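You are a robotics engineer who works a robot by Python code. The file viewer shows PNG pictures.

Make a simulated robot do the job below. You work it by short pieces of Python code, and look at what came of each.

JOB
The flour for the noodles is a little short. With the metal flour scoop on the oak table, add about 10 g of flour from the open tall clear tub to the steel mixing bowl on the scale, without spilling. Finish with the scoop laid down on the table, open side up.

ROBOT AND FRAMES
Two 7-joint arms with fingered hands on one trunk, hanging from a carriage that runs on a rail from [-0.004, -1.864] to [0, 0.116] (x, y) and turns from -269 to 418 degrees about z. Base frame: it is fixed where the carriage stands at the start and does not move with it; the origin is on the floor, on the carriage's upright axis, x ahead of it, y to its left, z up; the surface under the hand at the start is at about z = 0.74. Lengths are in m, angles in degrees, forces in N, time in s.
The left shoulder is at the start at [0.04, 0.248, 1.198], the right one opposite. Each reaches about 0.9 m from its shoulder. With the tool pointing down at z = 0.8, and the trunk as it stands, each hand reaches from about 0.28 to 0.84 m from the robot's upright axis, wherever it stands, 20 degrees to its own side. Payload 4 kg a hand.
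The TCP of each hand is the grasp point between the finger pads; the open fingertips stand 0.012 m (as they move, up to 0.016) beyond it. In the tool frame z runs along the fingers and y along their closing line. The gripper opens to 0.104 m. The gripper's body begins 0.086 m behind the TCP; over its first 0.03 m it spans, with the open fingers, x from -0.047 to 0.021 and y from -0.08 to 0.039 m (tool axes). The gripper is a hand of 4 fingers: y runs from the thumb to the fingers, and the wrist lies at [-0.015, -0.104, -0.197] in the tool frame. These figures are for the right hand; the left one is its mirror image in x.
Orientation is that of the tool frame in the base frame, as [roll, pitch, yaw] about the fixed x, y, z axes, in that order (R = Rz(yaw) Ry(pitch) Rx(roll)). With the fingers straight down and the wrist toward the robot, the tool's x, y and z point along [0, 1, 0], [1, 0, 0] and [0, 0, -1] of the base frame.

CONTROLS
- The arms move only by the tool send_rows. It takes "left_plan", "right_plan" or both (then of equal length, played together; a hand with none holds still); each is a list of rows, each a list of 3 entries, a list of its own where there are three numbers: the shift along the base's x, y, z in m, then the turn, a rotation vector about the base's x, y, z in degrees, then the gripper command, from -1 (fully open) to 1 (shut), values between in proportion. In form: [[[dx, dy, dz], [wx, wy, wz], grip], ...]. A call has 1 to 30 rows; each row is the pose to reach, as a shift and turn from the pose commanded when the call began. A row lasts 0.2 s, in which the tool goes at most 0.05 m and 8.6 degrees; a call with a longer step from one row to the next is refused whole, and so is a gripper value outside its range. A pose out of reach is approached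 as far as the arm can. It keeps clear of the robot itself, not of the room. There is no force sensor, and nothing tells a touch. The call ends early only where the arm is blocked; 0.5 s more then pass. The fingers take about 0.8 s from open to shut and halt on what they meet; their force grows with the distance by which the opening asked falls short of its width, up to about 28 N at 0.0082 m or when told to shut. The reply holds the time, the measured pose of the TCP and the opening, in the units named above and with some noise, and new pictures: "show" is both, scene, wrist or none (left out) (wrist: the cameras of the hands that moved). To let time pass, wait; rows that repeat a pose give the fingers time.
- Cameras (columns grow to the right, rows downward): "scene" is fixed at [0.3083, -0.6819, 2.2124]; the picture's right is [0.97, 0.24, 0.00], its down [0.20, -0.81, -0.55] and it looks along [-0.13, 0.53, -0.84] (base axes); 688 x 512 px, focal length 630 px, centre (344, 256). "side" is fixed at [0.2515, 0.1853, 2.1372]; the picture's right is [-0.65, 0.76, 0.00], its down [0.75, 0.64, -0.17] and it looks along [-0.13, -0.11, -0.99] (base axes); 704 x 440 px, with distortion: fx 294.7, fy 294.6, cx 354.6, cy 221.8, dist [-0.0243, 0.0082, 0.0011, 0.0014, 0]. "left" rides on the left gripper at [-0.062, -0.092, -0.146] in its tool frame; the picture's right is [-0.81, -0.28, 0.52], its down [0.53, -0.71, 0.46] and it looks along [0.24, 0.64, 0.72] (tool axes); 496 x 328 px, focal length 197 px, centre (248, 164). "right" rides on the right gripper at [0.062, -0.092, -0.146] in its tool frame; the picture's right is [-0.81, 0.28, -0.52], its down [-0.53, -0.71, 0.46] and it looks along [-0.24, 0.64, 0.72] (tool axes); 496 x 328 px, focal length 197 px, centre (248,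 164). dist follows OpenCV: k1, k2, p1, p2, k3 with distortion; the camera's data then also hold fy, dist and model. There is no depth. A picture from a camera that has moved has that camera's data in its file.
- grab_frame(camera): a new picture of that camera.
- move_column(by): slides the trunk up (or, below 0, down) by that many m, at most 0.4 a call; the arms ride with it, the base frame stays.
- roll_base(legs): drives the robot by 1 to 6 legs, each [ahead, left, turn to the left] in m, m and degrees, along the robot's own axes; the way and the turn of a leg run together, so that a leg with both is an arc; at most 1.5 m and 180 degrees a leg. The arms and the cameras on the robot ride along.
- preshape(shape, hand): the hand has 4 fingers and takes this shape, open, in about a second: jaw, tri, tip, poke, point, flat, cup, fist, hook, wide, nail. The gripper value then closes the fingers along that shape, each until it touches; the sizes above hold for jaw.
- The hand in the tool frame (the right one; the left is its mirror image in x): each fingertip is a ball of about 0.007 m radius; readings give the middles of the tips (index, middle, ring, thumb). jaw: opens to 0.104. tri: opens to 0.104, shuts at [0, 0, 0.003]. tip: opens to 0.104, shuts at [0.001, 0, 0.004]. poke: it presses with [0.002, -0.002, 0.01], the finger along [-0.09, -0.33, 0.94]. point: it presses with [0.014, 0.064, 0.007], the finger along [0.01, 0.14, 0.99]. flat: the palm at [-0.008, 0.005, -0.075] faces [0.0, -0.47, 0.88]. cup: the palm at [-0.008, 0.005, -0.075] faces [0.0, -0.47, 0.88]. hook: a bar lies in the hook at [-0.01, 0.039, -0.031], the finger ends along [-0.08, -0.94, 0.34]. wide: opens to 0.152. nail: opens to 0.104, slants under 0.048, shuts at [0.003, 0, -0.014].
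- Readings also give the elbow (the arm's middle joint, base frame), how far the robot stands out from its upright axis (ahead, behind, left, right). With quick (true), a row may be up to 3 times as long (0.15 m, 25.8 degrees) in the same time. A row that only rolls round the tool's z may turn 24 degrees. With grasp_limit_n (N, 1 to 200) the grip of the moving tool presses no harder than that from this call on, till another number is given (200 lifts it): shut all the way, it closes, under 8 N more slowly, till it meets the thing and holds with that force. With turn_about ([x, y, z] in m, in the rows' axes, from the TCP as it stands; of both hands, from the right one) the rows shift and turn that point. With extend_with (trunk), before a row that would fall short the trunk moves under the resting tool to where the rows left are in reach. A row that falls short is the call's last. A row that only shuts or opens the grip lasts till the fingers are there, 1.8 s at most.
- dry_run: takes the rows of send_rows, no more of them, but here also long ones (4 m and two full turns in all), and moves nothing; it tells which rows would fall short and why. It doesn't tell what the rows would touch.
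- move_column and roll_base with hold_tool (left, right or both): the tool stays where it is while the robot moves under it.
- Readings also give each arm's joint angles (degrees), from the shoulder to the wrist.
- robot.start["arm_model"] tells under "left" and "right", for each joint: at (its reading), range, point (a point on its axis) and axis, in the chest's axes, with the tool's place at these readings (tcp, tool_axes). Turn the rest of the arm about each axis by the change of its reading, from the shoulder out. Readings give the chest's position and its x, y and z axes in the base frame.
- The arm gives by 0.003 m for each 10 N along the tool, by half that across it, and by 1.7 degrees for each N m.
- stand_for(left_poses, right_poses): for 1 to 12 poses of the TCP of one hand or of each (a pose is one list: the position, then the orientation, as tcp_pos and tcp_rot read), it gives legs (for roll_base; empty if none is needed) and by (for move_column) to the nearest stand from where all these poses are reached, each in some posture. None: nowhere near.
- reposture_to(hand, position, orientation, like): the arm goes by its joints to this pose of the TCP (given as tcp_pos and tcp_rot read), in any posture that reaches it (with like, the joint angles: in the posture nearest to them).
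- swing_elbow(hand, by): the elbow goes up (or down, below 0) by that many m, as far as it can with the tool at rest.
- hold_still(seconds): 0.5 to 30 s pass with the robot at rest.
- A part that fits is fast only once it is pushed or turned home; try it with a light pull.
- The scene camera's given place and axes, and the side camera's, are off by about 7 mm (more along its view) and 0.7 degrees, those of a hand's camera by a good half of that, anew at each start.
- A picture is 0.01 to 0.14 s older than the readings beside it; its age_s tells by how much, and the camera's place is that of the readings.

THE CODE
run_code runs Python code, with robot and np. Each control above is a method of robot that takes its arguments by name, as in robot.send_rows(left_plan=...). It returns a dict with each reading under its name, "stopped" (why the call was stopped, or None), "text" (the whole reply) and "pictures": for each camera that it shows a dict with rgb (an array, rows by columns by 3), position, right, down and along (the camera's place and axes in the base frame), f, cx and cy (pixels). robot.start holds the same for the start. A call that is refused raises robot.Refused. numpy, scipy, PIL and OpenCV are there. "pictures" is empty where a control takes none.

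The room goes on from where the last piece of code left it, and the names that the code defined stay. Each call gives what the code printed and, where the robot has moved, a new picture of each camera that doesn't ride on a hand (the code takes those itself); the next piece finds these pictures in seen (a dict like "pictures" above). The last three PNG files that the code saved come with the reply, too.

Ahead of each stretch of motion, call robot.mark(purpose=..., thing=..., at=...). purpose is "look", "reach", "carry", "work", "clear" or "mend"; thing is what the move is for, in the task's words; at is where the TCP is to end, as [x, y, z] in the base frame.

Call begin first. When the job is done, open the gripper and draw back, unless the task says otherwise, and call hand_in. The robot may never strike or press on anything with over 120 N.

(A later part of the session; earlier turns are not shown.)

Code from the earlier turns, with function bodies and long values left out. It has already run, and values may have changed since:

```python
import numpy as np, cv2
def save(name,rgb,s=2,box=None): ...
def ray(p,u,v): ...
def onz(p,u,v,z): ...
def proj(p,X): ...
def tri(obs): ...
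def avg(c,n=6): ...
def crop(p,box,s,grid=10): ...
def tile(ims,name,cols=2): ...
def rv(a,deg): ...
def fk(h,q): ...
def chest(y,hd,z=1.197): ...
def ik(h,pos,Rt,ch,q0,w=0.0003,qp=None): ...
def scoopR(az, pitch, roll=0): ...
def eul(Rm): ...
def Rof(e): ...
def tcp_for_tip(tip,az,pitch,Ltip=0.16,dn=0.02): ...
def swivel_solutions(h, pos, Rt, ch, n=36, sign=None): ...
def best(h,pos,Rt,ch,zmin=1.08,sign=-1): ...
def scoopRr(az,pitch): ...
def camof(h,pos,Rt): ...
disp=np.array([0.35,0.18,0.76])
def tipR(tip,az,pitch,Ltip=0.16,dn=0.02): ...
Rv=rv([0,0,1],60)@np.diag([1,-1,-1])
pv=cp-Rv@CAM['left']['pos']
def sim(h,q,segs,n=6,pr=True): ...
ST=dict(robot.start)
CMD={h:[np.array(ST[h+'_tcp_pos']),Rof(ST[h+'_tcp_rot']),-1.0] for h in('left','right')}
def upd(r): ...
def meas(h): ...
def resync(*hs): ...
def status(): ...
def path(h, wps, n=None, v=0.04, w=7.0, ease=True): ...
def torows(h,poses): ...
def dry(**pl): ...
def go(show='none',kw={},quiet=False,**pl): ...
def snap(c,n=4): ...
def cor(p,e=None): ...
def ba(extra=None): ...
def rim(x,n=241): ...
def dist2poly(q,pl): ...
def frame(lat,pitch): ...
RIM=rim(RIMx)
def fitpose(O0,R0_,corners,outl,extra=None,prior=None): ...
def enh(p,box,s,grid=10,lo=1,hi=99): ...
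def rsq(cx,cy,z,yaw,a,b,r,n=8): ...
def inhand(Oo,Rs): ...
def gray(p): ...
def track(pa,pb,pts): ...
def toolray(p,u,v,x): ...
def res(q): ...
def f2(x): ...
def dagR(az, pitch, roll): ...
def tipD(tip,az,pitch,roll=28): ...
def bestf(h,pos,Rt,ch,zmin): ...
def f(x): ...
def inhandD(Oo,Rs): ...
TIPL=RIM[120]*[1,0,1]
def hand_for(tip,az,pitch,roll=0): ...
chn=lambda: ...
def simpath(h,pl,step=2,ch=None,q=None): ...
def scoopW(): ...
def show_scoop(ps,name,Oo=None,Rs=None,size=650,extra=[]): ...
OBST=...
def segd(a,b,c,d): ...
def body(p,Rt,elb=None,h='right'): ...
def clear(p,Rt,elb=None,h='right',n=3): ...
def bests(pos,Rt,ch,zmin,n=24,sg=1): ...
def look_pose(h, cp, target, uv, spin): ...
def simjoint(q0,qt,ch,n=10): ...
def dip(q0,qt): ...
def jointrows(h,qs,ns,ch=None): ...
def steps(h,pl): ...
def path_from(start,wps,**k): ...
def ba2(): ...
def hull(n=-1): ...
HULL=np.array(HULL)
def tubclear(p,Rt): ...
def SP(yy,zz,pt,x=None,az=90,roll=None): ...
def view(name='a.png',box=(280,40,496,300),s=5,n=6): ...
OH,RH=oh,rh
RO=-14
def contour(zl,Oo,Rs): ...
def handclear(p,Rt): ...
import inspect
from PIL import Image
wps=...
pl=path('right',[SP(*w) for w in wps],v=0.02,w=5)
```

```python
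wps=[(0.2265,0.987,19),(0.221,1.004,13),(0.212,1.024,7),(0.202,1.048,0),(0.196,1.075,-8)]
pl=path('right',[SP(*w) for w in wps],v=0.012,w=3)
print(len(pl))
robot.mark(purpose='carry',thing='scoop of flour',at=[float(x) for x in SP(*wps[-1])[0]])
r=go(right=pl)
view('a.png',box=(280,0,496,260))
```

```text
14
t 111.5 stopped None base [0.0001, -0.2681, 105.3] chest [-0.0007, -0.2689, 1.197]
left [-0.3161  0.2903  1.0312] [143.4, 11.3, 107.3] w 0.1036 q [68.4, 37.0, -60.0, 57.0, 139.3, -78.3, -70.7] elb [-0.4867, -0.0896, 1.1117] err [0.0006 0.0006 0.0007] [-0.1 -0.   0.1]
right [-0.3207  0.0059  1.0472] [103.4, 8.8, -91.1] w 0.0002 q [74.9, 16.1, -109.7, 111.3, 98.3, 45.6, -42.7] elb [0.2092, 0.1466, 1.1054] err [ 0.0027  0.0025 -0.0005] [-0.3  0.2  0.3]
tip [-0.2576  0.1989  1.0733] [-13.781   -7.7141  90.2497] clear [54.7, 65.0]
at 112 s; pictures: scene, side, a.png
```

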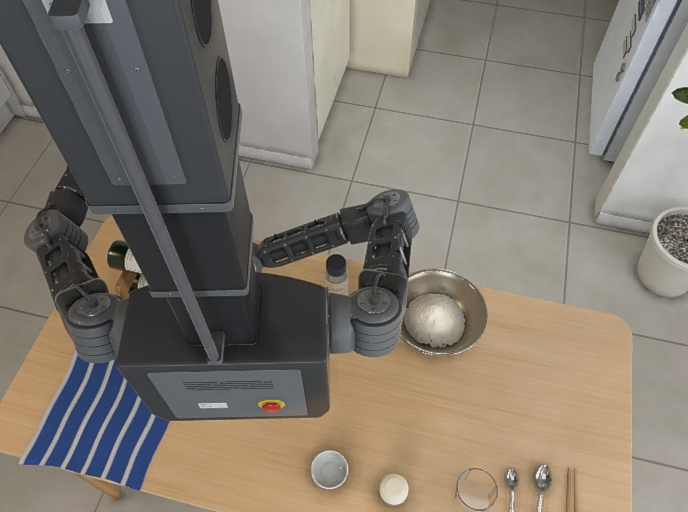

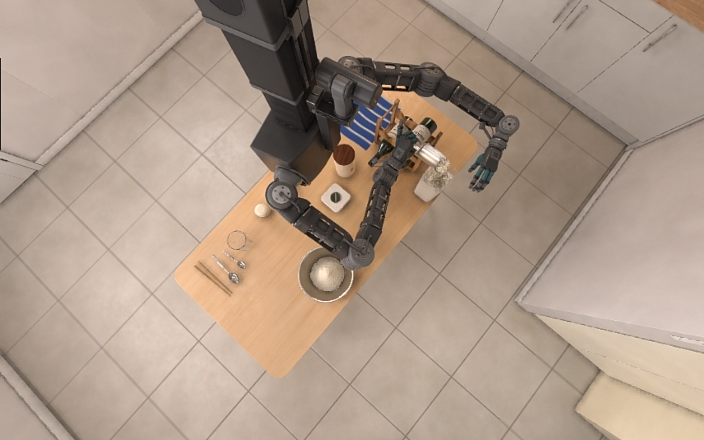

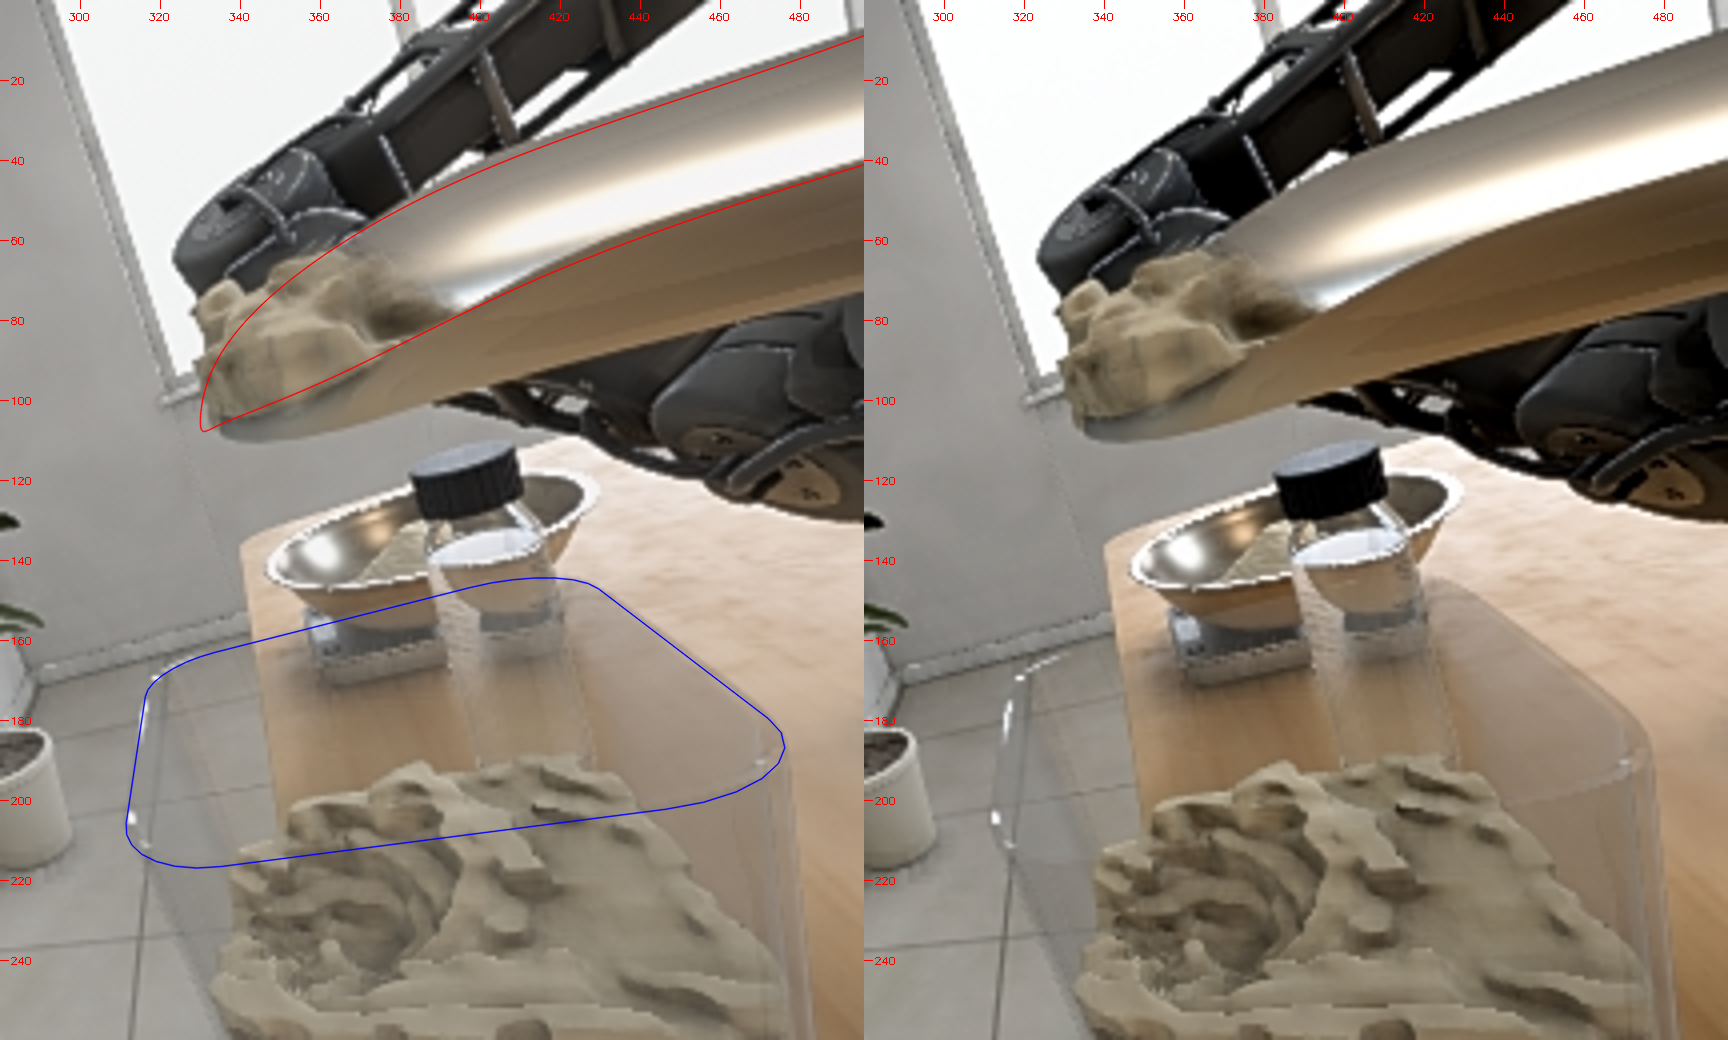

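```python
p=seen['side']; 
q=snap('side',6)
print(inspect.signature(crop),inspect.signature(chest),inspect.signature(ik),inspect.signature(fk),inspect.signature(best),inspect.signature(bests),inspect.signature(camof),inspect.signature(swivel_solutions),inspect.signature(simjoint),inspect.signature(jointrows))
im=crop(q,(400,130,470,200),12,False)
save(im,'a.png') if False else None
print(type(im))
try: im.save('a.png')
except Exception as e: print(e)
print(pv,eul(Rv),disp)
print(OBST)
print(ST.keys())
print({k:v for k,v in ST['left'].items()} if 'left' in ST else '')
```

```text
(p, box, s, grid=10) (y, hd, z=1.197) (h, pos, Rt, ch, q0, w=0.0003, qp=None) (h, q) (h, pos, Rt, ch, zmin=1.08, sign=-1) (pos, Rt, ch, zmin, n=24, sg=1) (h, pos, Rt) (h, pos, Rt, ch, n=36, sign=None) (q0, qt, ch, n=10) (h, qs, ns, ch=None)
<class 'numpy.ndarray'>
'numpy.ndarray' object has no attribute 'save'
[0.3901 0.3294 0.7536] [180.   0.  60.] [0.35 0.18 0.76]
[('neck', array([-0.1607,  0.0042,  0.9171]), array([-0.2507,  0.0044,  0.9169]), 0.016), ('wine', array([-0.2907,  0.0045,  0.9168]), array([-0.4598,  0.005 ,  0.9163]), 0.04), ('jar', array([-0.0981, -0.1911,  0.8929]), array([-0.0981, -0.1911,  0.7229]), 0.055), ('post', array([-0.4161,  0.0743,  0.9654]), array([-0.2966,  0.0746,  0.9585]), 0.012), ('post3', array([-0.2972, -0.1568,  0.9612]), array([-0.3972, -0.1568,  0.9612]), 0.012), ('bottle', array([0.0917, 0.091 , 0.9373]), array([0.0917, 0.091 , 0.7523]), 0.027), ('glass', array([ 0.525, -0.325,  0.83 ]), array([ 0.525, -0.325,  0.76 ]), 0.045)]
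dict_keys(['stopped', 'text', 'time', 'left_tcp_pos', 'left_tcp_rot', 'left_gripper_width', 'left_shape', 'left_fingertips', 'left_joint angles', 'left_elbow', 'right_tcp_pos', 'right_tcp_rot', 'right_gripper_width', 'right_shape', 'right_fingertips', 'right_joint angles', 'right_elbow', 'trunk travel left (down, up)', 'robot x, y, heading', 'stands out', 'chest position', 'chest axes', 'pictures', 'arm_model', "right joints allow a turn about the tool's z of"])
at 112 s; pictures: none, as the robot has not moved
```

```python
Image.fromarray(np.clip(im,0,255).astype('uint8')).save('a.png')
pl_=snap('left',8); LP1=pl_; SW1=scoopW()
im2=crop(pl_,(315,40,425,125),12,10)
Image.fromarray(np.clip(im2,0,255).astype('uint8')).save('b.png')
print(TIPL); print(RIM[::max(1,len(RIM)//16)].round(4)); print(HULL.shape)
print(ST['left_fingertips'],ST['left_elbow'],ST['stands out'])
```

```text
[ 0.1288  0.     -0.0279]
[[ 0.      0.0349  0.    ]
 [ 0.0191  0.0357 -0.001 ]
 [ 0.0382  0.0363 -0.001 ]
 [ 0.0573  0.0366 -0.0013]
 [ 0.0763  0.0368 -0.0033]
 [ 0.0951  0.0363 -0.0079]
 [ 0.112   0.0306 -0.0142]
 [ 0.1243  0.0175 -0.0215]
 [ 0.1288  0.     -0.0279]
 [ 0.1243 -0.0175 -0.0215]
 [ 0.112  -0.0306 -0.0142]
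 [ 0.0951 -0.0363 -0.0079]
 [ 0.0763 -0.0368 -0.0033]
 [ 0.0573 -0.0366 -0.0013]
 [ 0.0382 -0.0363 -0.001 ]
 [ 0.0191 -0.0357 -0.001 ]
 [-0.     -0.0349 -0.    ]]
(465, 3)
[[-0.0063, 0.0578, 0.0028], [0.0107, 0.0595, 0.0036], [0.0284, 0.0603, -0.0003], [-0.0005, -0.0589, 0.0015]] [-0.4867, -0.0896, 1.1117] [0.692, 0.094, 0.499, 0.375]
at 112 s; pictures: a.png, b.png
```

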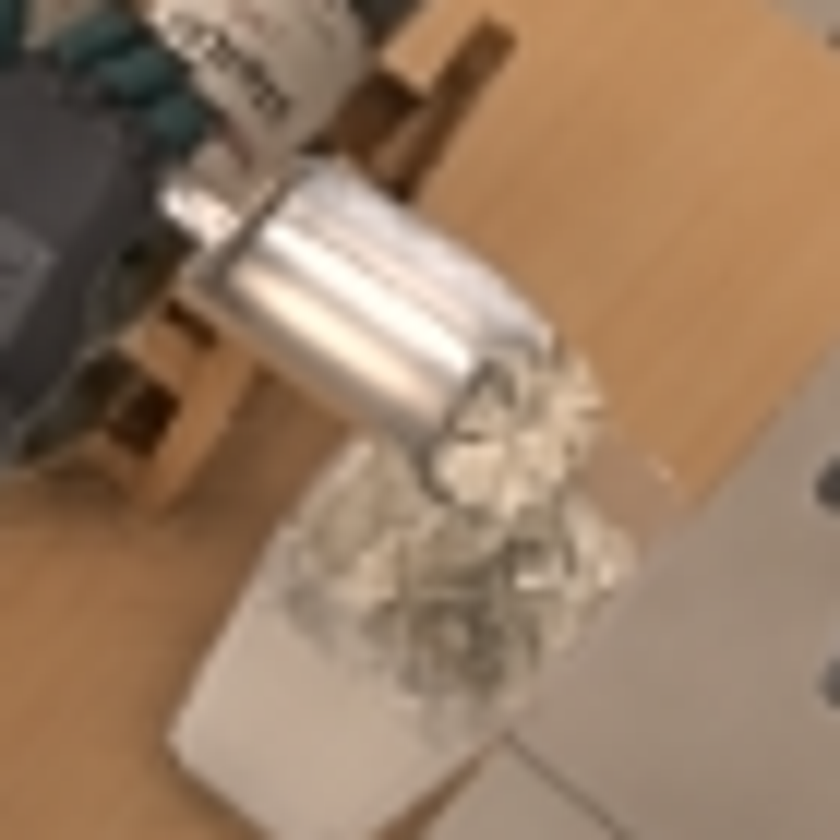

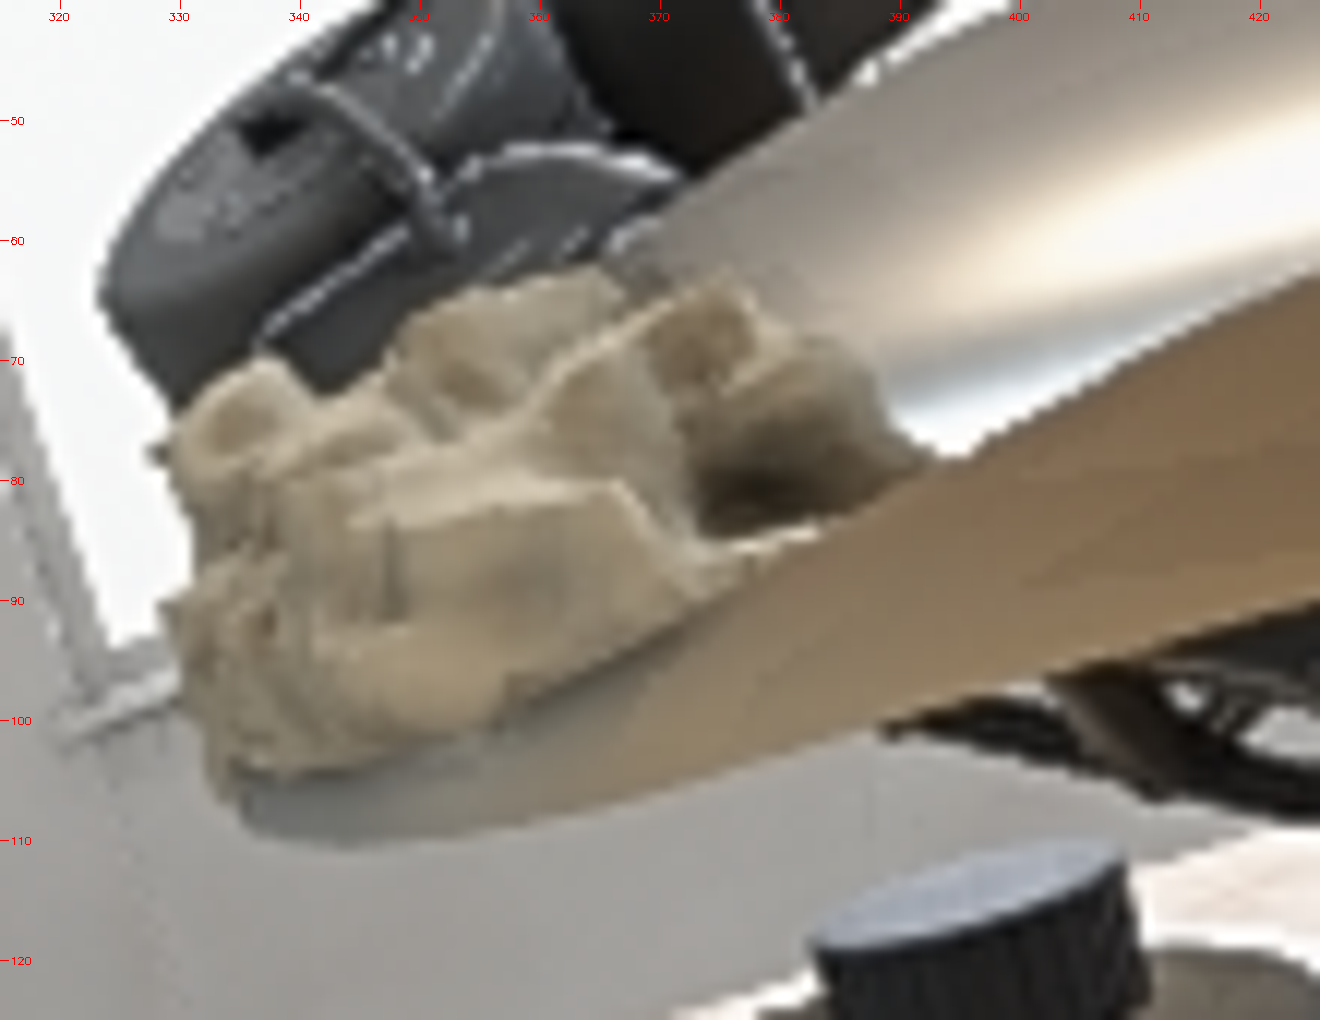

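```python
from scipy.spatial.transform import Rotation as Rot
def Rz(a): return Rot.from_euler('z',a,degrees=True).as_matrix()
B0=np.array([0,-0.2681,0])
def turned(P,R,a): return B0+Rz(a)@(P-B0), Rz(a)@R
PA,RA,_=SP(0.192,1.16,-18)
PL=CMD['left'][0]+np.array([0,0,0.085]); RL=CMD['left'][1]
plR=path('right',[SP(0.194,1.11,-13),(PA,RA,1.0)],v=0.02,w=4)
print(len(plR)); o=simpath('right',plR); print(o)
plL=path('left',[(PL,RL,CMD['left'][2])],n=len(plR)); o2=simpath('left',plL); print(o2)
print(CMD['left'][2])
for a in [0,-10,-20,-30,-40,-50,-60,-70,-80]:
    P,R=turned(PA,RA,a); e,_=turned(np.array([0.21,0.15,1.12]),np.eye(3),a)
    tip=P+R@(OH+RH@TIPL)
    print(a,tip.round(3),clear(P,R,e))
```

```text
4
1 [  78.   16. -109.  113.  100.   43.  -47.] 0.0 31 elb [0.21 0.15 1.12] wr [-0.11  0.03  1.02] cam [-0.16 -0.05  1.  ]
3 [  82.   17. -107.  115.  102.   41.  -50.] 0.0 29 elb [0.21 0.16 1.14] wr [-0.11  0.03  1.05] cam [-0.16 -0.04  1.03]
[  82.0062   17.3096 -106.8515  115.0036  102.4352   40.7758  -50.0415]
1 [ 72.  38. -60.  59. 139. -79. -66.] 0.0 25 elb [-0.49 -0.09  1.13] wr [-0.52  0.26  1.16] cam [-0.46  0.2   1.15]
3 [ 76.  38. -59.  59. 140. -80. -63.] 0.0 24 elb [-0.49 -0.08  1.14] wr [-0.52  0.26  1.21] cam [-0.46  0.2   1.19]
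[ 75.5342  37.7685 -59.2232  58.8903 139.5804 -79.9324 -62.5255]
-1.0
0 [-0.259  0.192  1.16 ] [(0.081, 'cam', 'neck'), (0.082, 'fore', 'bottle'), (0.082, 'wrist', 'neck')]
-10 [-0.176  0.23   1.16 ] [(0.071, 'fore', 'bottle'), (0.083, 'cam', 'neck'), (0.112, 'wrist', 'bottle')]
-20 [-0.086  0.253  1.16 ] [(0.064, 'fore', 'bottle'), (0.073, 'wrist', 'bottle'), (0.087, 'hand', 'bottle')]
-30 [0.005 0.26  1.16 ] [(0.05, 'wrist', 'bottle'), (0.055, 'fore', 'bottle'), (0.064, 'hand', 'bottle')]
-40 [0.097 0.251 1.16 ] [(0.054, 'wrist', 'bottle'), (0.059, 'fore', 'bottle'), (0.068, 'hand', 'bottle')]
-50 [0.186 0.226 1.16 ] [(0.079, 'cam', 'bottle'), (0.081, 'wrist', 'bottle'), (0.085, 'hand', 'bottle')]
-60 [0.269 0.187 1.16 ] [(0.093, 'cam', 'bottle'), (0.106, 'hand', 'bottle'), (0.114, 'fist', 'bottle')]
-70 [0.344 0.133 1.16 ] [(0.125, 'cam', 'bottle'), (0.126, 'fist', 'bottle'), (0.135, 'hand', 'bottle')]
-80 [0.408 0.067 1.16 ] [(0.158, 'fist', 'bottle'), (0.166, 'cam', 'bottle'), (0.177, 'hand', 'bottle')]
at 112 s; pictures: none, as the robot has not moved
```

```python
import copy
SAVE=copy.deepcopy(CMD)
qR=o.copy(); qL=o2.copy()
def seq(h,start,wps,v=0.03,w=6):
    CMD[h]=[start[0].copy(),start[1].copy(),CMD[h][2]]
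    pl=path(h,wps,v=v,w=w)
    CMD[h]=copy.deepcopy(SAVE[h])
    return pl
for a,az in [(-80,30),(-80,45),(-80,60),(-70,45),(-70,60)]:
    print('== turn',a,'az',az)
    ch=chest(-0.2681,105.3+a)
    st=turned(PA,RA,a)
    w=[hand_for(np.array([0.36,0.085,1.03]),az,-12,RO)+(1.0,),hand_for(np.array([0.352,0.09,0.93]),az,0,RO)+(1.0,),hand_for(np.array([0.352,0.09,0.88]),az,25,RO)+(1.0,),hand_for(np.array([0.352,0.09,0.865]),az,55,RO)+(1.0,)]
    pl=seq('right',st,w)
    simpath('right',pl,step=3,ch=ch,q=qR.copy())
    for x in w: print(clear(x[0],x[1],None))
```

```text
== turn -80 az 30
2 [  81.   18. -111.  116.   94.   42.  -42.] 0.0 28 elb [ 0.46 -0.41  1.14] wr [ 0.28 -0.13  1.03] cam [ 0.2  -0.09  1.  ]
5 [  81.   15. -122.  109.   75.   51.  -21.] 0.0 25 elb [ 0.45 -0.39  1.13] wr [ 0.29 -0.14  0.95] cam [ 0.2  -0.12  0.93]
8 [  72.   10. -126.   99.   74.   57.  -10.] 0.0 21 elb [ 0.43 -0.37  1.08] wr [ 0.27 -0.13  0.88] cam [ 0.18 -0.13  0.88]
11 [  73.   12. -123.  104.   83.   54.   -0.] 0.0 24 elb [ 0.43 -0.38  1.08] wr [ 0.26 -0.14  0.9 ] cam [ 0.17 -0.13  0.92]
14 [  75.   15. -119.  107.   94.   49.   10.] 0.0 28 elb [ 0.44 -0.4   1.1 ] wr [ 0.27 -0.13  0.93] cam [ 0.19 -0.12  0.98]
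17 [  78.   17. -115.  109.  103.   42.   20.] 0.0 32 elb [ 0.45 -0.4   1.12] wr [ 0.29 -0.12  0.98] cam [ 0.22 -0.1   1.03]
19 [  79.   17. -114.  109.  106.   40.   22.] 0.0 33 elb [ 0.45 -0.4   1.12] wr [ 0.3  -0.12  0.98] cam [ 0.23 -0.09  1.05]
[(0.088, 'fist', 'bottle'), (0.13, 'hand', 'bottle'), (0.191, 'cam', 'bottle')]
[(0.064, 'fist', 'bottle'), (0.113, 'hand', 'bottle'), (0.185, 'cam', 'bottle')]
[(0.077, 'fist', 'bottle'), (0.118, 'hand', 'bottle'), (0.185, 'cam', 'bottle')]
[(0.138, 'fist', 'bottle'), (0.157, 'hand', 'bottle'), (0.208, 'cam', 'bottle')]
== turn -80 az 45
2 [  84.   21. -111.  117.   92.   41.  -38.] 0.0 27 elb [ 0.46 -0.42  1.15] wr [ 0.29 -0.13  1.04] cam [ 0.21 -0.1   1.02]
5 [  89.   21. -124.  114.   69.   53.  -12.] 0.0 23 elb [ 0.46 -0.43  1.18] wr [ 0.33 -0.16  0.99] cam [ 0.24 -0.15  0.97]
8 [  85.   13. -132.  101.   57.   65.    4.] 0.0 15 elb [ 0.45 -0.38  1.15] wr [ 0.34 -0.14  0.91] cam [ 0.25 -0.16  0.9 ]
11 [  81.   11. -133.   98.   63.   65.   14.] 0.0 14 elb [ 0.44 -0.38  1.12] wr [ 0.33 -0.15  0.88] cam [ 0.24 -0.17  0.89]
14 [  84.   13. -132.  103.   72.   60.   27.] 0.0 15 elb [ 0.45 -0.39  1.14] wr [ 0.33 -0.15  0.91] cam [ 0.24 -0.16  0.94]
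17 [  89.   14. -129.  105.   81.   54.   42.] 0.0 18 elb [ 0.46 -0.39  1.17] wr [ 0.34 -0.14  0.95] cam [ 0.26 -0.14  1.  ]
20 [  93.   14. -128.  105.   85.   49.   53.] 0.0 19 elb [ 0.46 -0.39  1.19] wr [ 0.35 -0.13  0.98] cam [ 0.28 -0.12  1.04]
21 [  93.   14. -128.  105.   86.   49.   54.] 0.0 19 elb [ 0.46 -0.39  1.2 ] wr [ 0.35 -0.12  0.98] cam [ 0.28 -0.12  1.05]
[(0.136, 'fist', 'bottle'), (0.177, 'hand', 'bottle'), (0.182, 'wrist', 'glass')]
[(0.116, 'fist', 'bottle'), (0.162, 'hand', 'bottle'), (0.173, 'wrist', 'glass')]
[(0.12, 'fist', 'bottle'), (0.163, 'hand', 'bottle'), (0.18, 'wrist', 'glass')]
[(0.154, 'fist', 'bottle'), (0.186, 'hand', 'bottle'), (0.211, 'wrist', 'glass')]
== turn -80 az 60
2 [  85.   21. -109.  117.   93.   40.  -39.] 0.0 27 elb [ 0.46 -0.42  1.16] wr [ 0.3  -0.13  1.05] cam [ 0.21 -0.1   1.03]
5 [  94.   26. -122.  117.   70.   50.  -10.] 0.0 25 elb [ 0.47 -0.45  1.2 ] wr [ 0.35 -0.17  1.03] cam [ 0.26 -0.16  1.01]
8 [  95.   21. -132.  107.   52.   68.    9.] 0.0 15 elb [ 0.46 -0.43  1.21] wr [ 0.39 -0.17  0.98] cam [ 0.3  -0.19  0.96]
11 [  88.   11. -136.   92.   45.   80.   20.] 0.0 11 elb [ 0.45 -0.38  1.16] wr [ 0.4  -0.14  0.91] cam [ 0.32 -0.18  0.9 ]
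14 [  86.   10. -139.   92.   52.   77.   32.] 0.0 8 elb [ 0.45 -0.37  1.15] wr [ 0.39 -0.15  0.88] cam [ 0.31 -0.19  0.9 ]
17 [  91.   11. -139.   96.   60.   72.   46.] 0.0 8 elb [ 0.45 -0.37  1.18] wr [ 0.39 -0.15  0.92] cam [ 0.31 -0.18  0.95]
20 [  97.   10. -138.   98.   67.   66.   64.] 0.0 9 elb [ 0.45 -0.37  1.21] wr [ 0.4  -0.13  0.96] cam [ 0.33 -0.15  1.01]
23 [ 101.    8. -138.   97.   71.   63.   74.] 0.0 9 elb [ 0.45 -0.36  1.23] wr [ 0.41 -0.12  0.98] cam [ 0.34 -0.13  1.04]
24 [ 101.    8. -138.   97.   71.   63.   75.] 0.0 9 elb [ 0.45 -0.36  1.24] wr [ 0.41 -0.12  0.98] cam [ 0.34 -0.13  1.05]
[(0.152, 'wrist', 'glass'), (0.166, 'hand', 'glass'), (0.181, 'fist', 'bottle')]
[(0.133, 'wrist', 'glass'), (0.147, 'hand', 'glass'), (0.161, 'fist', 'bottle')]
[(0.14, 'wrist', 'glass'), (0.154, 'hand', 'glass'), (0.16, 'fist', 'bottle')]
[(0.174, 'fist', 'bottle'), (0.19, 'wrist', 'glass'), (0.204, 'hand', 'glass')]
== turn -70 az 45
2 [  84.   23. -111.  119.   93.   42.  -40.] 0.0 25 elb [ 0.48 -0.35  1.15] wr [ 0.27 -0.1   1.04] cam [ 0.19 -0.08  1.02]
5 [  89.   30. -125.  119.   69.   52.  -16.] 0.0 22 elb [ 0.5  -0.39  1.17] wr [ 0.32 -0.15  0.99] cam [ 0.23 -0.14  0.97]
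8 [  85.   24. -132.  108.   59.   63.   -3.] 0.0 15 elb [ 0.49 -0.37  1.15] wr [ 0.34 -0.14  0.91] cam [ 0.25 -0.16  0.9 ]
11 [  80.   22. -133.  106.   65.   63.    7.] 0.0 14 elb [ 0.48 -0.36  1.12] wr [ 0.33 -0.15  0.88] cam [ 0.24 -0.17  0.89]
14 [  83.   25. -132.  110.   74.   59.   19.] 0.0 15 elb [ 0.49 -0.37  1.14] wr [ 0.33 -0.15  0.91] cam [ 0.24 -0.16  0.94]
17 [  88.   26. -130.  113.   84.   53.   34.] 0.0 17 elb [ 0.49 -0.37  1.17] wr [ 0.34 -0.14  0.95] cam [ 0.26 -0.14  1.  ]
20 [  92.   27. -128.  113.   89.   48.   44.] 0.0 19 elb [ 0.49 -0.38  1.19] wr [ 0.35 -0.13  0.98] cam [ 0.28 -0.12  1.04]
21 [  92.   27. -128.  113.   89.   48.   45.] 0.0 19 elb [ 0.49 -0.38  1.19] wr [ 0.35 -0.12  0.98] cam [ 0.28 -0.12  1.05]
[(0.136, 'fist', 'bottle'), (0.177, 'hand', 'bottle'), (0.182, 'wrist', 'glass')]
[(0.116, 'fist', 'bottle'), (0.162, 'hand', 'bottle'), (0.173, 'wrist', 'glass')]
[(0.12, 'fist', 'bottle'), (0.163, 'hand', 'bottle'), (0.18, 'wrist', 'glass')]
[(0.154, 'fist', 'bottle'), (0.186, 'hand', 'bottle'), (0.211, 'wrist', 'glass')]
== turn -70 az 60
2 [  85.   24. -111.  119.   92.   41.  -37.] 0.0 25 elb [ 0.49 -0.36  1.16] wr [ 0.28 -0.09  1.05] cam [ 0.19 -0.08  1.02]
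5 [  95.   33. -126.  120.   65.   54.   -8.] 0.0 21 elb [ 0.5  -0.41  1.2 ] wr [ 0.35 -0.15  1.02] cam [ 0.26 -0.15  0.99]
8 [  95.   29. -136.  110.   48.   71.    8.] 0.0 11 elb [ 0.5  -0.39  1.2 ] wr [ 0.4  -0.15  0.96] cam [ 0.31 -0.18  0.94]
11 [  85.   21. -139.   98.   48.   77.   17.] 0.0 8 elb [ 0.48 -0.35  1.15] wr [ 0.39 -0.15  0.88] cam [ 0.31 -0.18  0.87]
14 [  88.   22. -140.  102.   55.   73.   30.] 0.0 7 elb [ 0.49 -0.35  1.16] wr [ 0.39 -0.15  0.89] cam [ 0.31 -0.19  0.91]
17 [  94.   23. -141.  105.   64.   68.   45.] 0.0 6 elb [ 0.49 -0.36  1.19] wr [ 0.39 -0.15  0.93] cam [ 0.31 -0.17  0.97]
20 [ 100.   22. -140.  106.   71.   62.   61.] 0.0 7 elb [ 0.49 -0.35  1.23] wr [ 0.4  -0.13  0.97] cam [ 0.33 -0.14  1.02]
23 [ 102.   21. -140.  106.   73.   60.   68.] 0.0 7 elb [ 0.48 -0.35  1.24] wr [ 0.41 -0.12  0.98] cam [ 0.34 -0.13  1.05]
[(0.152, 'wrist', 'glass'), (0.166, 'hand', 'glass'), (0.181, 'fist', 'bottle')]
[(0.133, 'wrist', 'glass'), (0.147, 'hand', 'glass'), (0.161, 'fist', 'bottle')]
[(0.14, 'wrist', 'glass'), (0.154, 'hand', 'glass'), (0.16, 'fist', 'bottle')]
[(0.174, 'fist', 'bottle'), (0.19, 'wrist', 'glass'), (0.204, 'hand', 'glass')]
at 112 s; pictures: none, as the robot has not moved
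```

```python
ch=chest(-0.2681,25.3)
stL=turned(PL,RL,-80); print(stL[0].round(3),eul(stL[1]),camof('left',*stL))
def projpose(P,R,X):
    c=camof('left',P,R)
    return c
c=camof('left',*stL); print(type(c))
import itertools
def pj(c,X):
    d=np.asarray(X)-c['position']; z=d@c['along']; return np.array([248+197*(d@c['right'])/z,164+197*(d@c['down'])/z])
```

```text
[0.494 0.141 1.115] [143.3842  11.1863  27.1741] {'position': array([0.3771, 0.2604, 1.19  ]), 'right': array([-0.7668, -0.493 , -0.4111]), 'down': array([ 0.1915,  0.4355, -0.8796]), 'along': array([ 0.6127, -0.7532, -0.2395]), 'f': 196.6, 'cx': 248, 'cy': 164}
<class 'dict'>
at 112 s; pictures: none, as the robot has not moved
```

```python
import io,contextlib
res=[]
TIPB=np.array([0.352,0.09,0.88])
for cp in [(0.35,0.32,0.90),(0.28,0.32,0.90),(0.35,0.30,0.88),(0.30,0.30,0.88),(0.40,0.32,0.90),(0.35,0.34,0.93)]:
  for uv in [(380,220),(340,240),(400,180),(330,200)]:
    for spin in range(-180,180,15):
        P,R=look_pose('left',np.array(cp),disp,uv,spin)
        c=camof('left',P,R)
        ut=pj(c,TIPB)
        if not (290<ut[0]<480 and 15<ut[1]<300): continue
        ang=np.degrees(np.linalg.norm(Rot.from_matrix(R@stL[1].T).as_rotvec()))
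        res.append((ang,cp,uv,spin,P,R,ut))
res.sort(key=lambda x:x[0])
print(len(res))
HB=np.array([[x,y,z] for x in(-0.024,0.047) for y in(-0.068,0.074) for z in(-0.129,-0.06,0.011)])
for x in res[:25]:
    ang,cp,uv,spin,P,R,ut=x
    W=P+HB@R.T
    wr=P+R@np.array([0.015,-0.104,-0.197])
    print(round(ang),cp,uv,spin,P.round(3),np.round(eul(R)),ut.round(),'minY',W[:,1].min().round(3),'minZ',W[:,2].min().round(3),'wr',wr.round(2))
```

```text
74
6 (0.3, 0.3, 0.88) (340, 240) 30 [0.42  0.189 0.797] [145.  15.  32.] [332.  68.] minY 0.125 minZ 0.738 wr [0.35 0.38 0.89]
7 (0.28, 0.32, 0.9) (340, 240) 45 [0.402 0.201 0.831] [144.   4.  26.] [302. 100.] minY 0.132 minZ 0.779 wr [0.33 0.39 0.93]
9 (0.3, 0.3, 0.88) (340, 240) 45 [0.413 0.174 0.809] [145.   4.  22.] [290.  82.] minY 0.104 minZ 0.757 wr [0.36 0.37 0.91]
10 (0.28, 0.32, 0.9) (340, 240) 30 [0.408 0.217 0.819] [144.  15.  36.] [339.  91.] minY 0.154 minZ 0.76 wr [0.32 0.4  0.91]
11 (0.35, 0.32, 0.9) (380, 220) 15 [0.447 0.193 0.81 ] [150.   9.  19.] [330.  64.] minY 0.121 minZ 0.759 wr [0.42 0.38 0.92]
11 (0.35, 0.3, 0.88) (380, 220) 15 [0.447 0.173 0.79 ] [150.   9.  19.] [323.  43.] minY 0.101 minZ 0.739 wr [0.42 0.36 0.9 ]
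11 (0.3, 0.3, 0.88) (330, 200) 15 [0.415 0.2   0.778] [155.   8.  30.] [303.  30.] minY 0.127 minZ 0.733 wr [0.35 0.37 0.91]
12 (0.28, 0.32, 0.9) (330, 200) 15 [0.402 0.226 0.8  ] [154.   9.  34.] [313.  53.] minY 0.156 minZ 0.754 wr [0.33 0.4  0.93]
12 (0.35, 0.34, 0.93) (380, 220) 15 [0.447 0.216 0.836] [152.   8.  20.] [336.  82.] minY 0.143 minZ 0.788 wr [0.42 0.4  0.96]
13 (0.3, 0.3, 0.88) (380, 220) 30 [0.437 0.198 0.813] [145.  -1.  31.] [321.  52.] minY 0.128 minZ 0.765 wr [0.35 0.37 0.92]
13 (0.35, 0.32, 0.9) (380, 220) 0 [0.451 0.211 0.791] [155.  19.  31.] [376.  46.] minY 0.142 minZ 0.739 wr [0.41 0.39 0.91]
13 (0.35, 0.3, 0.88) (380, 220) 0 [0.451 0.191 0.771] [155.  19.  31.] [376.  19.] minY 0.122 minZ 0.719 wr [0.41 0.37 0.89]
14 (0.35, 0.34, 0.93) (380, 220) 0 [0.451 0.235 0.818] [156.  18.  32.] [377.  68.] minY 0.165 minZ 0.768 wr [0.41 0.41 0.95]
14 (0.3, 0.3, 0.88) (380, 220) 15 [0.44  0.217 0.795] [148.  10.  42.] [370.  30.] minY 0.153 minZ 0.742 wr [0.34 0.38 0.9 ]
14 (0.28, 0.32, 0.9) (380, 220) 30 [0.424 0.227 0.835] [144.  -1.  35.] [334.  71.] minY 0.158 minZ 0.786 wr [0.32 0.4  0.93]
17 (0.35, 0.34, 0.93) (400, 180) 0 [0.463 0.241 0.825] [158.   3.  26.] [353.  32.] minY 0.166 minZ 0.787 wr [0.41 0.4  0.97]
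17 (0.35, 0.3, 0.88) (340, 240) 15 [0.426 0.168 0.777] [151.  25.  22.] [336.  60.] minY 0.1 minZ 0.719 wr [0.42 0.37 0.88]
17 (0.35, 0.32, 0.9) (340, 240) 15 [0.426 0.188 0.797] [151.  25.  22.] [337.  82.] minY 0.12 minZ 0.739 wr [0.42 0.39 0.9 ]
17 (0.35, 0.34, 0.93) (340, 240) 15 [0.426 0.212 0.823] [153.  24.  23.] [337. 101.] minY 0.142 minZ 0.767 wr [0.42 0.41 0.93]
18 (0.28, 0.32, 0.9) (380, 220) 15 [0.426 0.246 0.817] [147.  10.  45.] [379.  55.] minY 0.185 minZ 0.763 wr [0.31 0.41 0.92]
19 (0.3, 0.3, 0.88) (330, 200) 0 [0.413 0.212 0.765] [157.  19.  41.] [352.  16.] minY 0.146 minZ 0.715 wr [0.34 0.38 0.89]
19 (0.35, 0.32, 0.9) (340, 240) 30 [0.418 0.175 0.811] [148.  15.  10.] [298.  93.] minY 0.105 minZ 0.755 wr [0.43 0.37 0.91]
19 (0.35, 0.3, 0.88) (340, 240) 30 [0.418 0.155 0.791] [148.  15.  10.] [292.  74.] minY 0.085 minZ 0.735 wr [0.43 0.35 0.89]
19 (0.35, 0.34, 0.93) (340, 240) 30 [0.418 0.198 0.837] [149.  15.  11.] [303. 110.] minY 0.127 minZ 0.782 wr [0.43 0.39 0.95]
20 (0.28, 0.32, 0.9) (330, 200) 0 [0.399 0.238 0.787] [156.  19.  45.] [356.  45.] minY 0.176 minZ 0.736 wr [0.32 0.4  0.91]
at 112 s; pictures: none, as the robot has not moved
```

```python
HBf=np.array([[x,y,z] for x in np.linspace(-0.024,0.047,3) for y in np.linspace(-0.068,0.074,6) for z in np.linspace(-0.129,0.011,6)])
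def lclear(P,R):
    W=P+HBf@R.T
    wr=P+R@np.array([0.015,-0.104,-0.197]); cm=P+R@np.array([-0.062,-0.092,-0.146])
    def d(W):
        rr=np.hypot(W[:,0]-0.352,W[:,1]-0.09)
        db=np.hypot(np.maximum(rr-0.125,0),np.maximum(W[:,2]-0.845,0))
        dt=np.hypot(np.maximum(W[:,1]-0.255,0),np.maximum(W[:,2]-0.74,0))
        dbo=np.hypot(np.maximum(np.hypot(W[:,0]-0.092,W[:,1]-0.091)-0.03,0),np.maximum(W[:,2]-0.96,0))
        return np.minimum(np.minimum(db,dt),dbo)
    return min(d(W).min(),d(wr[None])[0]-0.045,d(cm[None])[0]-0.03)
res=[]
for cp in [(x,y,z) for x in(0.22,0.26,0.30,0.35) for y in(0.30,0.33,0.36) for z in(0.88,0.91,0.94)]:
  cp=np.array(cp); v=cp-disp
  if np.degrees(np.arctan2(v[1],v[2]))<38: continue
  for uv in [(380,220),(420,230),(400,260),(420,180),(360,260)]:
    for spin in range(-60,75,15):
        P,R=look_pose('left',cp,disp,uv,spin)
        c=camof('left',P,R)
        ut=pj(c,TIPB)
        if not (300<ut[0]<480 and 20<ut[1]<300): continue
        cl=lclear(P,R)
        if cl<0.035: continue
        ang=np.degrees(np.linalg.norm(Rot.from_matrix(R@stL[1].T).as_rotvec()))
        # px per mm across / along the display
        a=np.linalg.norm(pj(c,disp+[0.001,0,0])-pj(c,disp)); b=np.linalg.norm(pj(c,disp+[0,0.001,0])-pj(c,disp))
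        res.append((-a*b,ang,cp,uv,spin,P,R,ut,cl,a,b))
res.sort(key=lambda x:x[0]); print(len(res))
for x in res[:25]:
    _,ang,cp,uv,spin,P,R,ut,cl,a,b=x
    print(round(ang),cp,uv,spin,P.round(3),np.round(eul(R)),ut.round(),'cl',round(cl,3),round(a,2),round(b,2))
```

```text
238
34 [0.26 0.3  0.91] (420, 230) 15 [0.424 0.272 0.833] [146.   7.  61.] [444.  35.] cl 0.046 1.57 1.08
37 [0.26 0.3  0.91] (400, 260) 15 [0.42  0.266 0.828] [144.  18.  64.] [464.  75.] cl 0.036 1.53 1.07
45 [0.22 0.3  0.88] (420, 230) 15 [0.396 0.294 0.827] [136.  11.  70.] [464.  44.] cl 0.043 1.37 1.16
27 [0.3  0.33 0.91] (420, 230) 0 [0.445 0.271 0.814] [150.  17.  54.] [462.  45.] cl 0.043 1.64 0.91
39 [0.22 0.3  0.88] (420, 230) 30 [0.399 0.274 0.851] [132.  -1.  61.] [401.  60.] cl 0.039 1.34 1.08
33 [0.3  0.33 0.91] (400, 260) 0 [0.439 0.265 0.81 ] [149.  28.  58.] [479.  89.] cl 0.039 1.61 0.9
29 [0.26 0.33 0.88] (420, 230) 15 [0.427 0.275 0.826] [136.  11.  54.] [426.  59.] cl 0.04 1.55 0.93
44 [0.22 0.3  0.91] (420, 230) 15 [0.391 0.298 0.843] [142.   8.  71.] [464.  50.] cl 0.062 1.31 1.09
14 [0.35 0.33 0.94] (420, 230) 0 [0.469 0.24  0.833] [156.  13.  37.] [414.  60.] cl 0.037 1.54 0.92
33 [0.26 0.33 0.88] (400, 260) 15 [0.423 0.269 0.822] [134.  22.  55.] [442.  95.] cl 0.037 1.52 0.92
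27 [0.35 0.33 0.94] (420, 230) -15 [0.465 0.264 0.813] [163.  20.  51.] [480.  47.] cl 0.056 1.57 0.89
28 [0.3  0.33 0.94] (420, 230) 0 [0.442 0.28  0.835] [154.  14.  55.] [460.  55.] cl 0.059 1.5 0.89
37 [0.22 0.3  0.91] (420, 230) 30 [0.396 0.277 0.865] [138.  -2.  61.] [403.  64.] cl 0.045 1.3 1.02
42 [0.22 0.3  0.88] (420, 180) 30 [0.4   0.277 0.853] [137. -16.  59.] [357.  25.] cl 0.039 1.27 1.04
28 [0.26 0.33 0.91] (420, 230) 15 [0.423 0.281 0.842] [142.   8.  55.] [427.  62.] cl 0.051 1.46 0.91
17 [0.3  0.33 0.94] (420, 230) 15 [0.445 0.257 0.855] [149.   5.  43.] [401.  68.] cl 0.039 1.47 0.89
34 [0.3  0.33 0.94] (400, 260) 0 [0.436 0.274 0.831] [154.  24.  60.] [476.  98.] cl 0.05 1.47 0.88
37 [0.22 0.3  0.91] (400, 260) 30 [0.394 0.271 0.858] [136.   9.  62.] [419.  95.] cl 0.036 1.27 1.01
32 [0.26 0.33 0.91] (400, 260) 15 [0.419 0.275 0.837] [140.  20.  57.] [442.  98.] cl 0.045 1.43 0.9
39 [0.22 0.33 0.88] (420, 230) 15 [0.395 0.303 0.834] [133.  12.  63.] [445.  69.] cl 0.054 1.31 0.97
23 [0.26 0.33 0.91] (420, 230) 30 [0.423 0.259 0.864] [138.  -2.  45.] [376.  78.] cl 0.035 1.41 0.89
43 [0.22 0.33 0.88] (400, 260) 15 [0.393 0.295 0.829] [131.  24.  63.] [459. 109.] cl 0.048 1.28 0.96
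41 [0.22 0.3  0.91] (420, 180) 30 [0.397 0.28  0.868] [144. -17.  57.] [360.  29.] cl 0.045 1.23 0.99
29 [0.26 0.33 0.91] (420, 180) 15 [0.425 0.284 0.845] [147.  -6.  50.] [381.  21.] cl 0.048 1.38 0.88
25 [0.3  0.33 0.94] (420, 180) 15 [0.448 0.259 0.858] [155.  -9.  36.] [360.  33.] cl 0.036 1.39 0.86
at 112 s; pictures: none, as the robot has not moved
```

```python
CMD.update(copy.deepcopy(SAVE))
plR=path('right',[SP(0.194,1.11,-13),(PA,RA,1.0)],n=8)
plL=path('left',[(PL,RL,-1.0)],n=8)
robot.mark(purpose='carry',thing='scoop of flour',at=[float(x) for x in PA])
r=go(right=plR,left=plL)
view('a.png',box=(280,0,496,328),s=4)
```

```text
t 114.4 stopped None base [0.0001, -0.2681, 105.3] chest [0.0001, -0.2692, 1.198]
left [-0.3168  0.2881  1.1138] [143.4, 11.3, 107.3] w 0.1036 q [75.3, 37.7, -59.0, 58.8, 139.3, -80.0, -62.6] elb [-0.491, -0.0839, 1.1454] err [-0.0001 -0.0016 -0.0017] [-0.1 -0.   0.1]
right [-0.3234  0.0064  1.0993] [103.4, 19.1, -91.4] w 0.0002 q [81.5, 17.5, -106.6, 115.0, 102.1, 40.4, -50.1] elb [0.2104, 0.1562, 1.1436] err [-0.     -0.0007 -0.0004] [ 0. -0. -0.]
tip [-0.2595  0.1913  1.1597] [-14.0348 -18.0112  90.0064] clear [124.4, 142.4]
at 115 s; pictures: scene, side, a.png
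```

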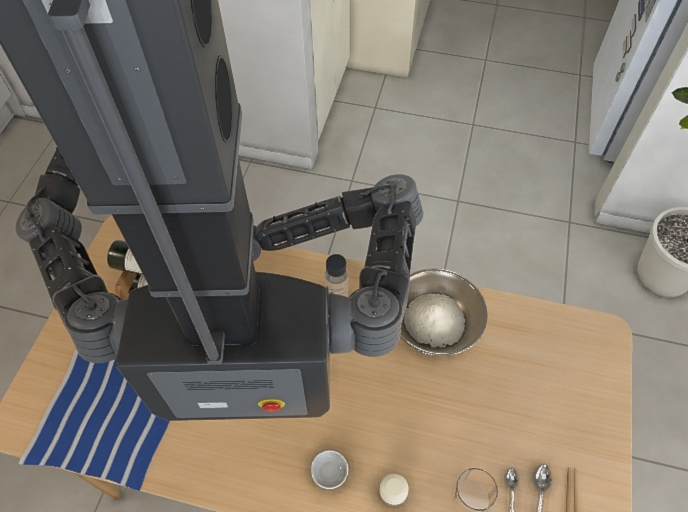

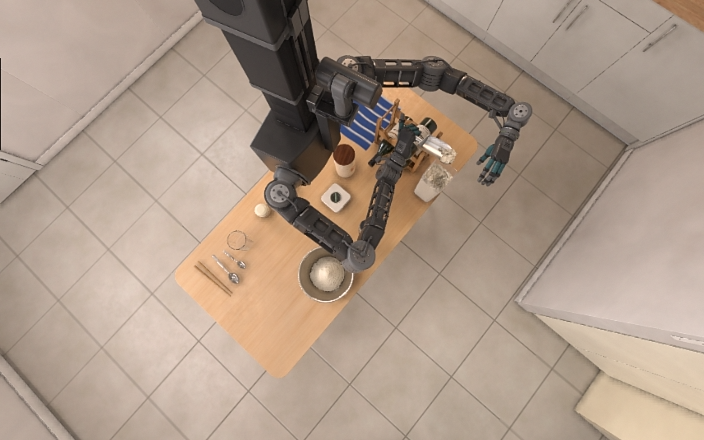

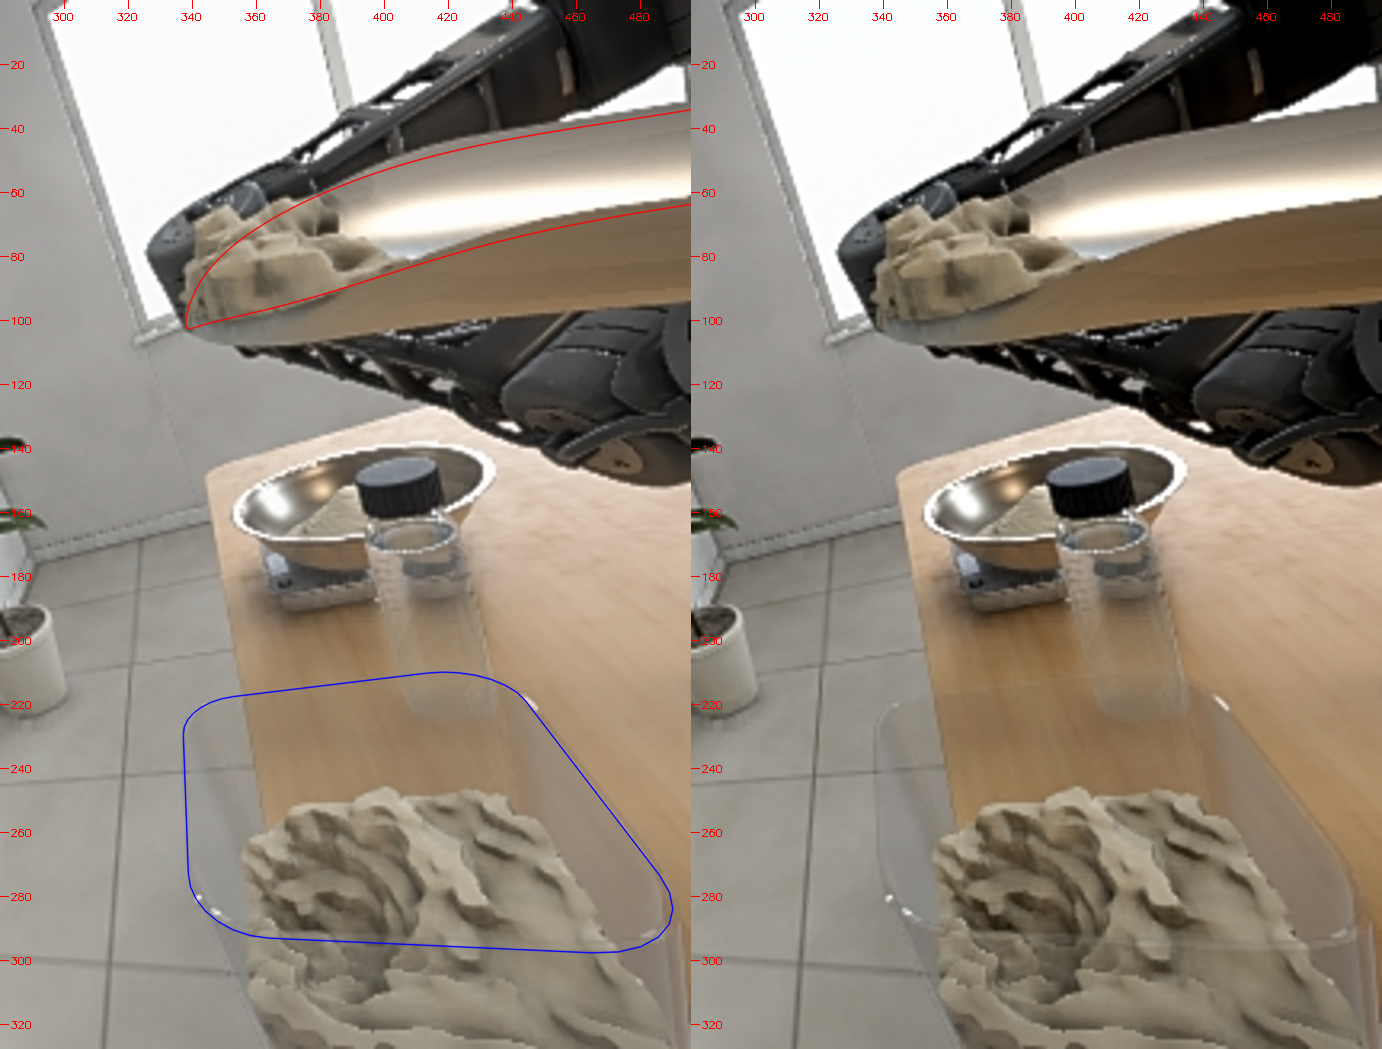

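```python
Pt,Rt_=turned(PA,RA,-80)
robot.mark(purpose='carry',thing='scoop of flour',at=[float(x) for x in Pt])
r=robot.roll_base(legs=[[0,0,-80]]); upd(r); resync('left','right'); status()
view('a.png',box=(250,0,496,328),s=3)
print(scoopW())
```

```text
t 118.3 stopped None base [-0.0073, -0.2659, 26.6] chest [0.0003, -0.2694, 1.1979]
left [0.4896 0.1474 1.1152] [143.4, 11.3, 28.0] w 0.1036 q [75.3, 37.7, -59.1, 58.7, 139.3, -80.0, -62.7] elb [0.0864, 0.2518, 1.1437] err [0. 0. 0.] [0. 0. 0.]
right [0.2099 0.0987 1.0997] [103.4, 19.1, -170.7] w 0.0002 q [81.6, 17.5, -106.5, 115.1, 102.2, 40.3, -50.1] elb [0.4575, -0.3957, 1.142] err [0. 0. 0.] [0. 0. 0.]
tip [0.4034 0.0703 1.1601] [-14.0348 -18.0112  10.7064] clear [505.1]
(array([0.2736, 0.0526, 1.146 ]), array([[ 0.9344, -0.1066, -0.3398],
       [ 0.1767,  0.9672,  0.1826],
       [ 0.3092, -0.2306,  0.9226]]))
at 118 s; pictures: scene, side, a.png
```

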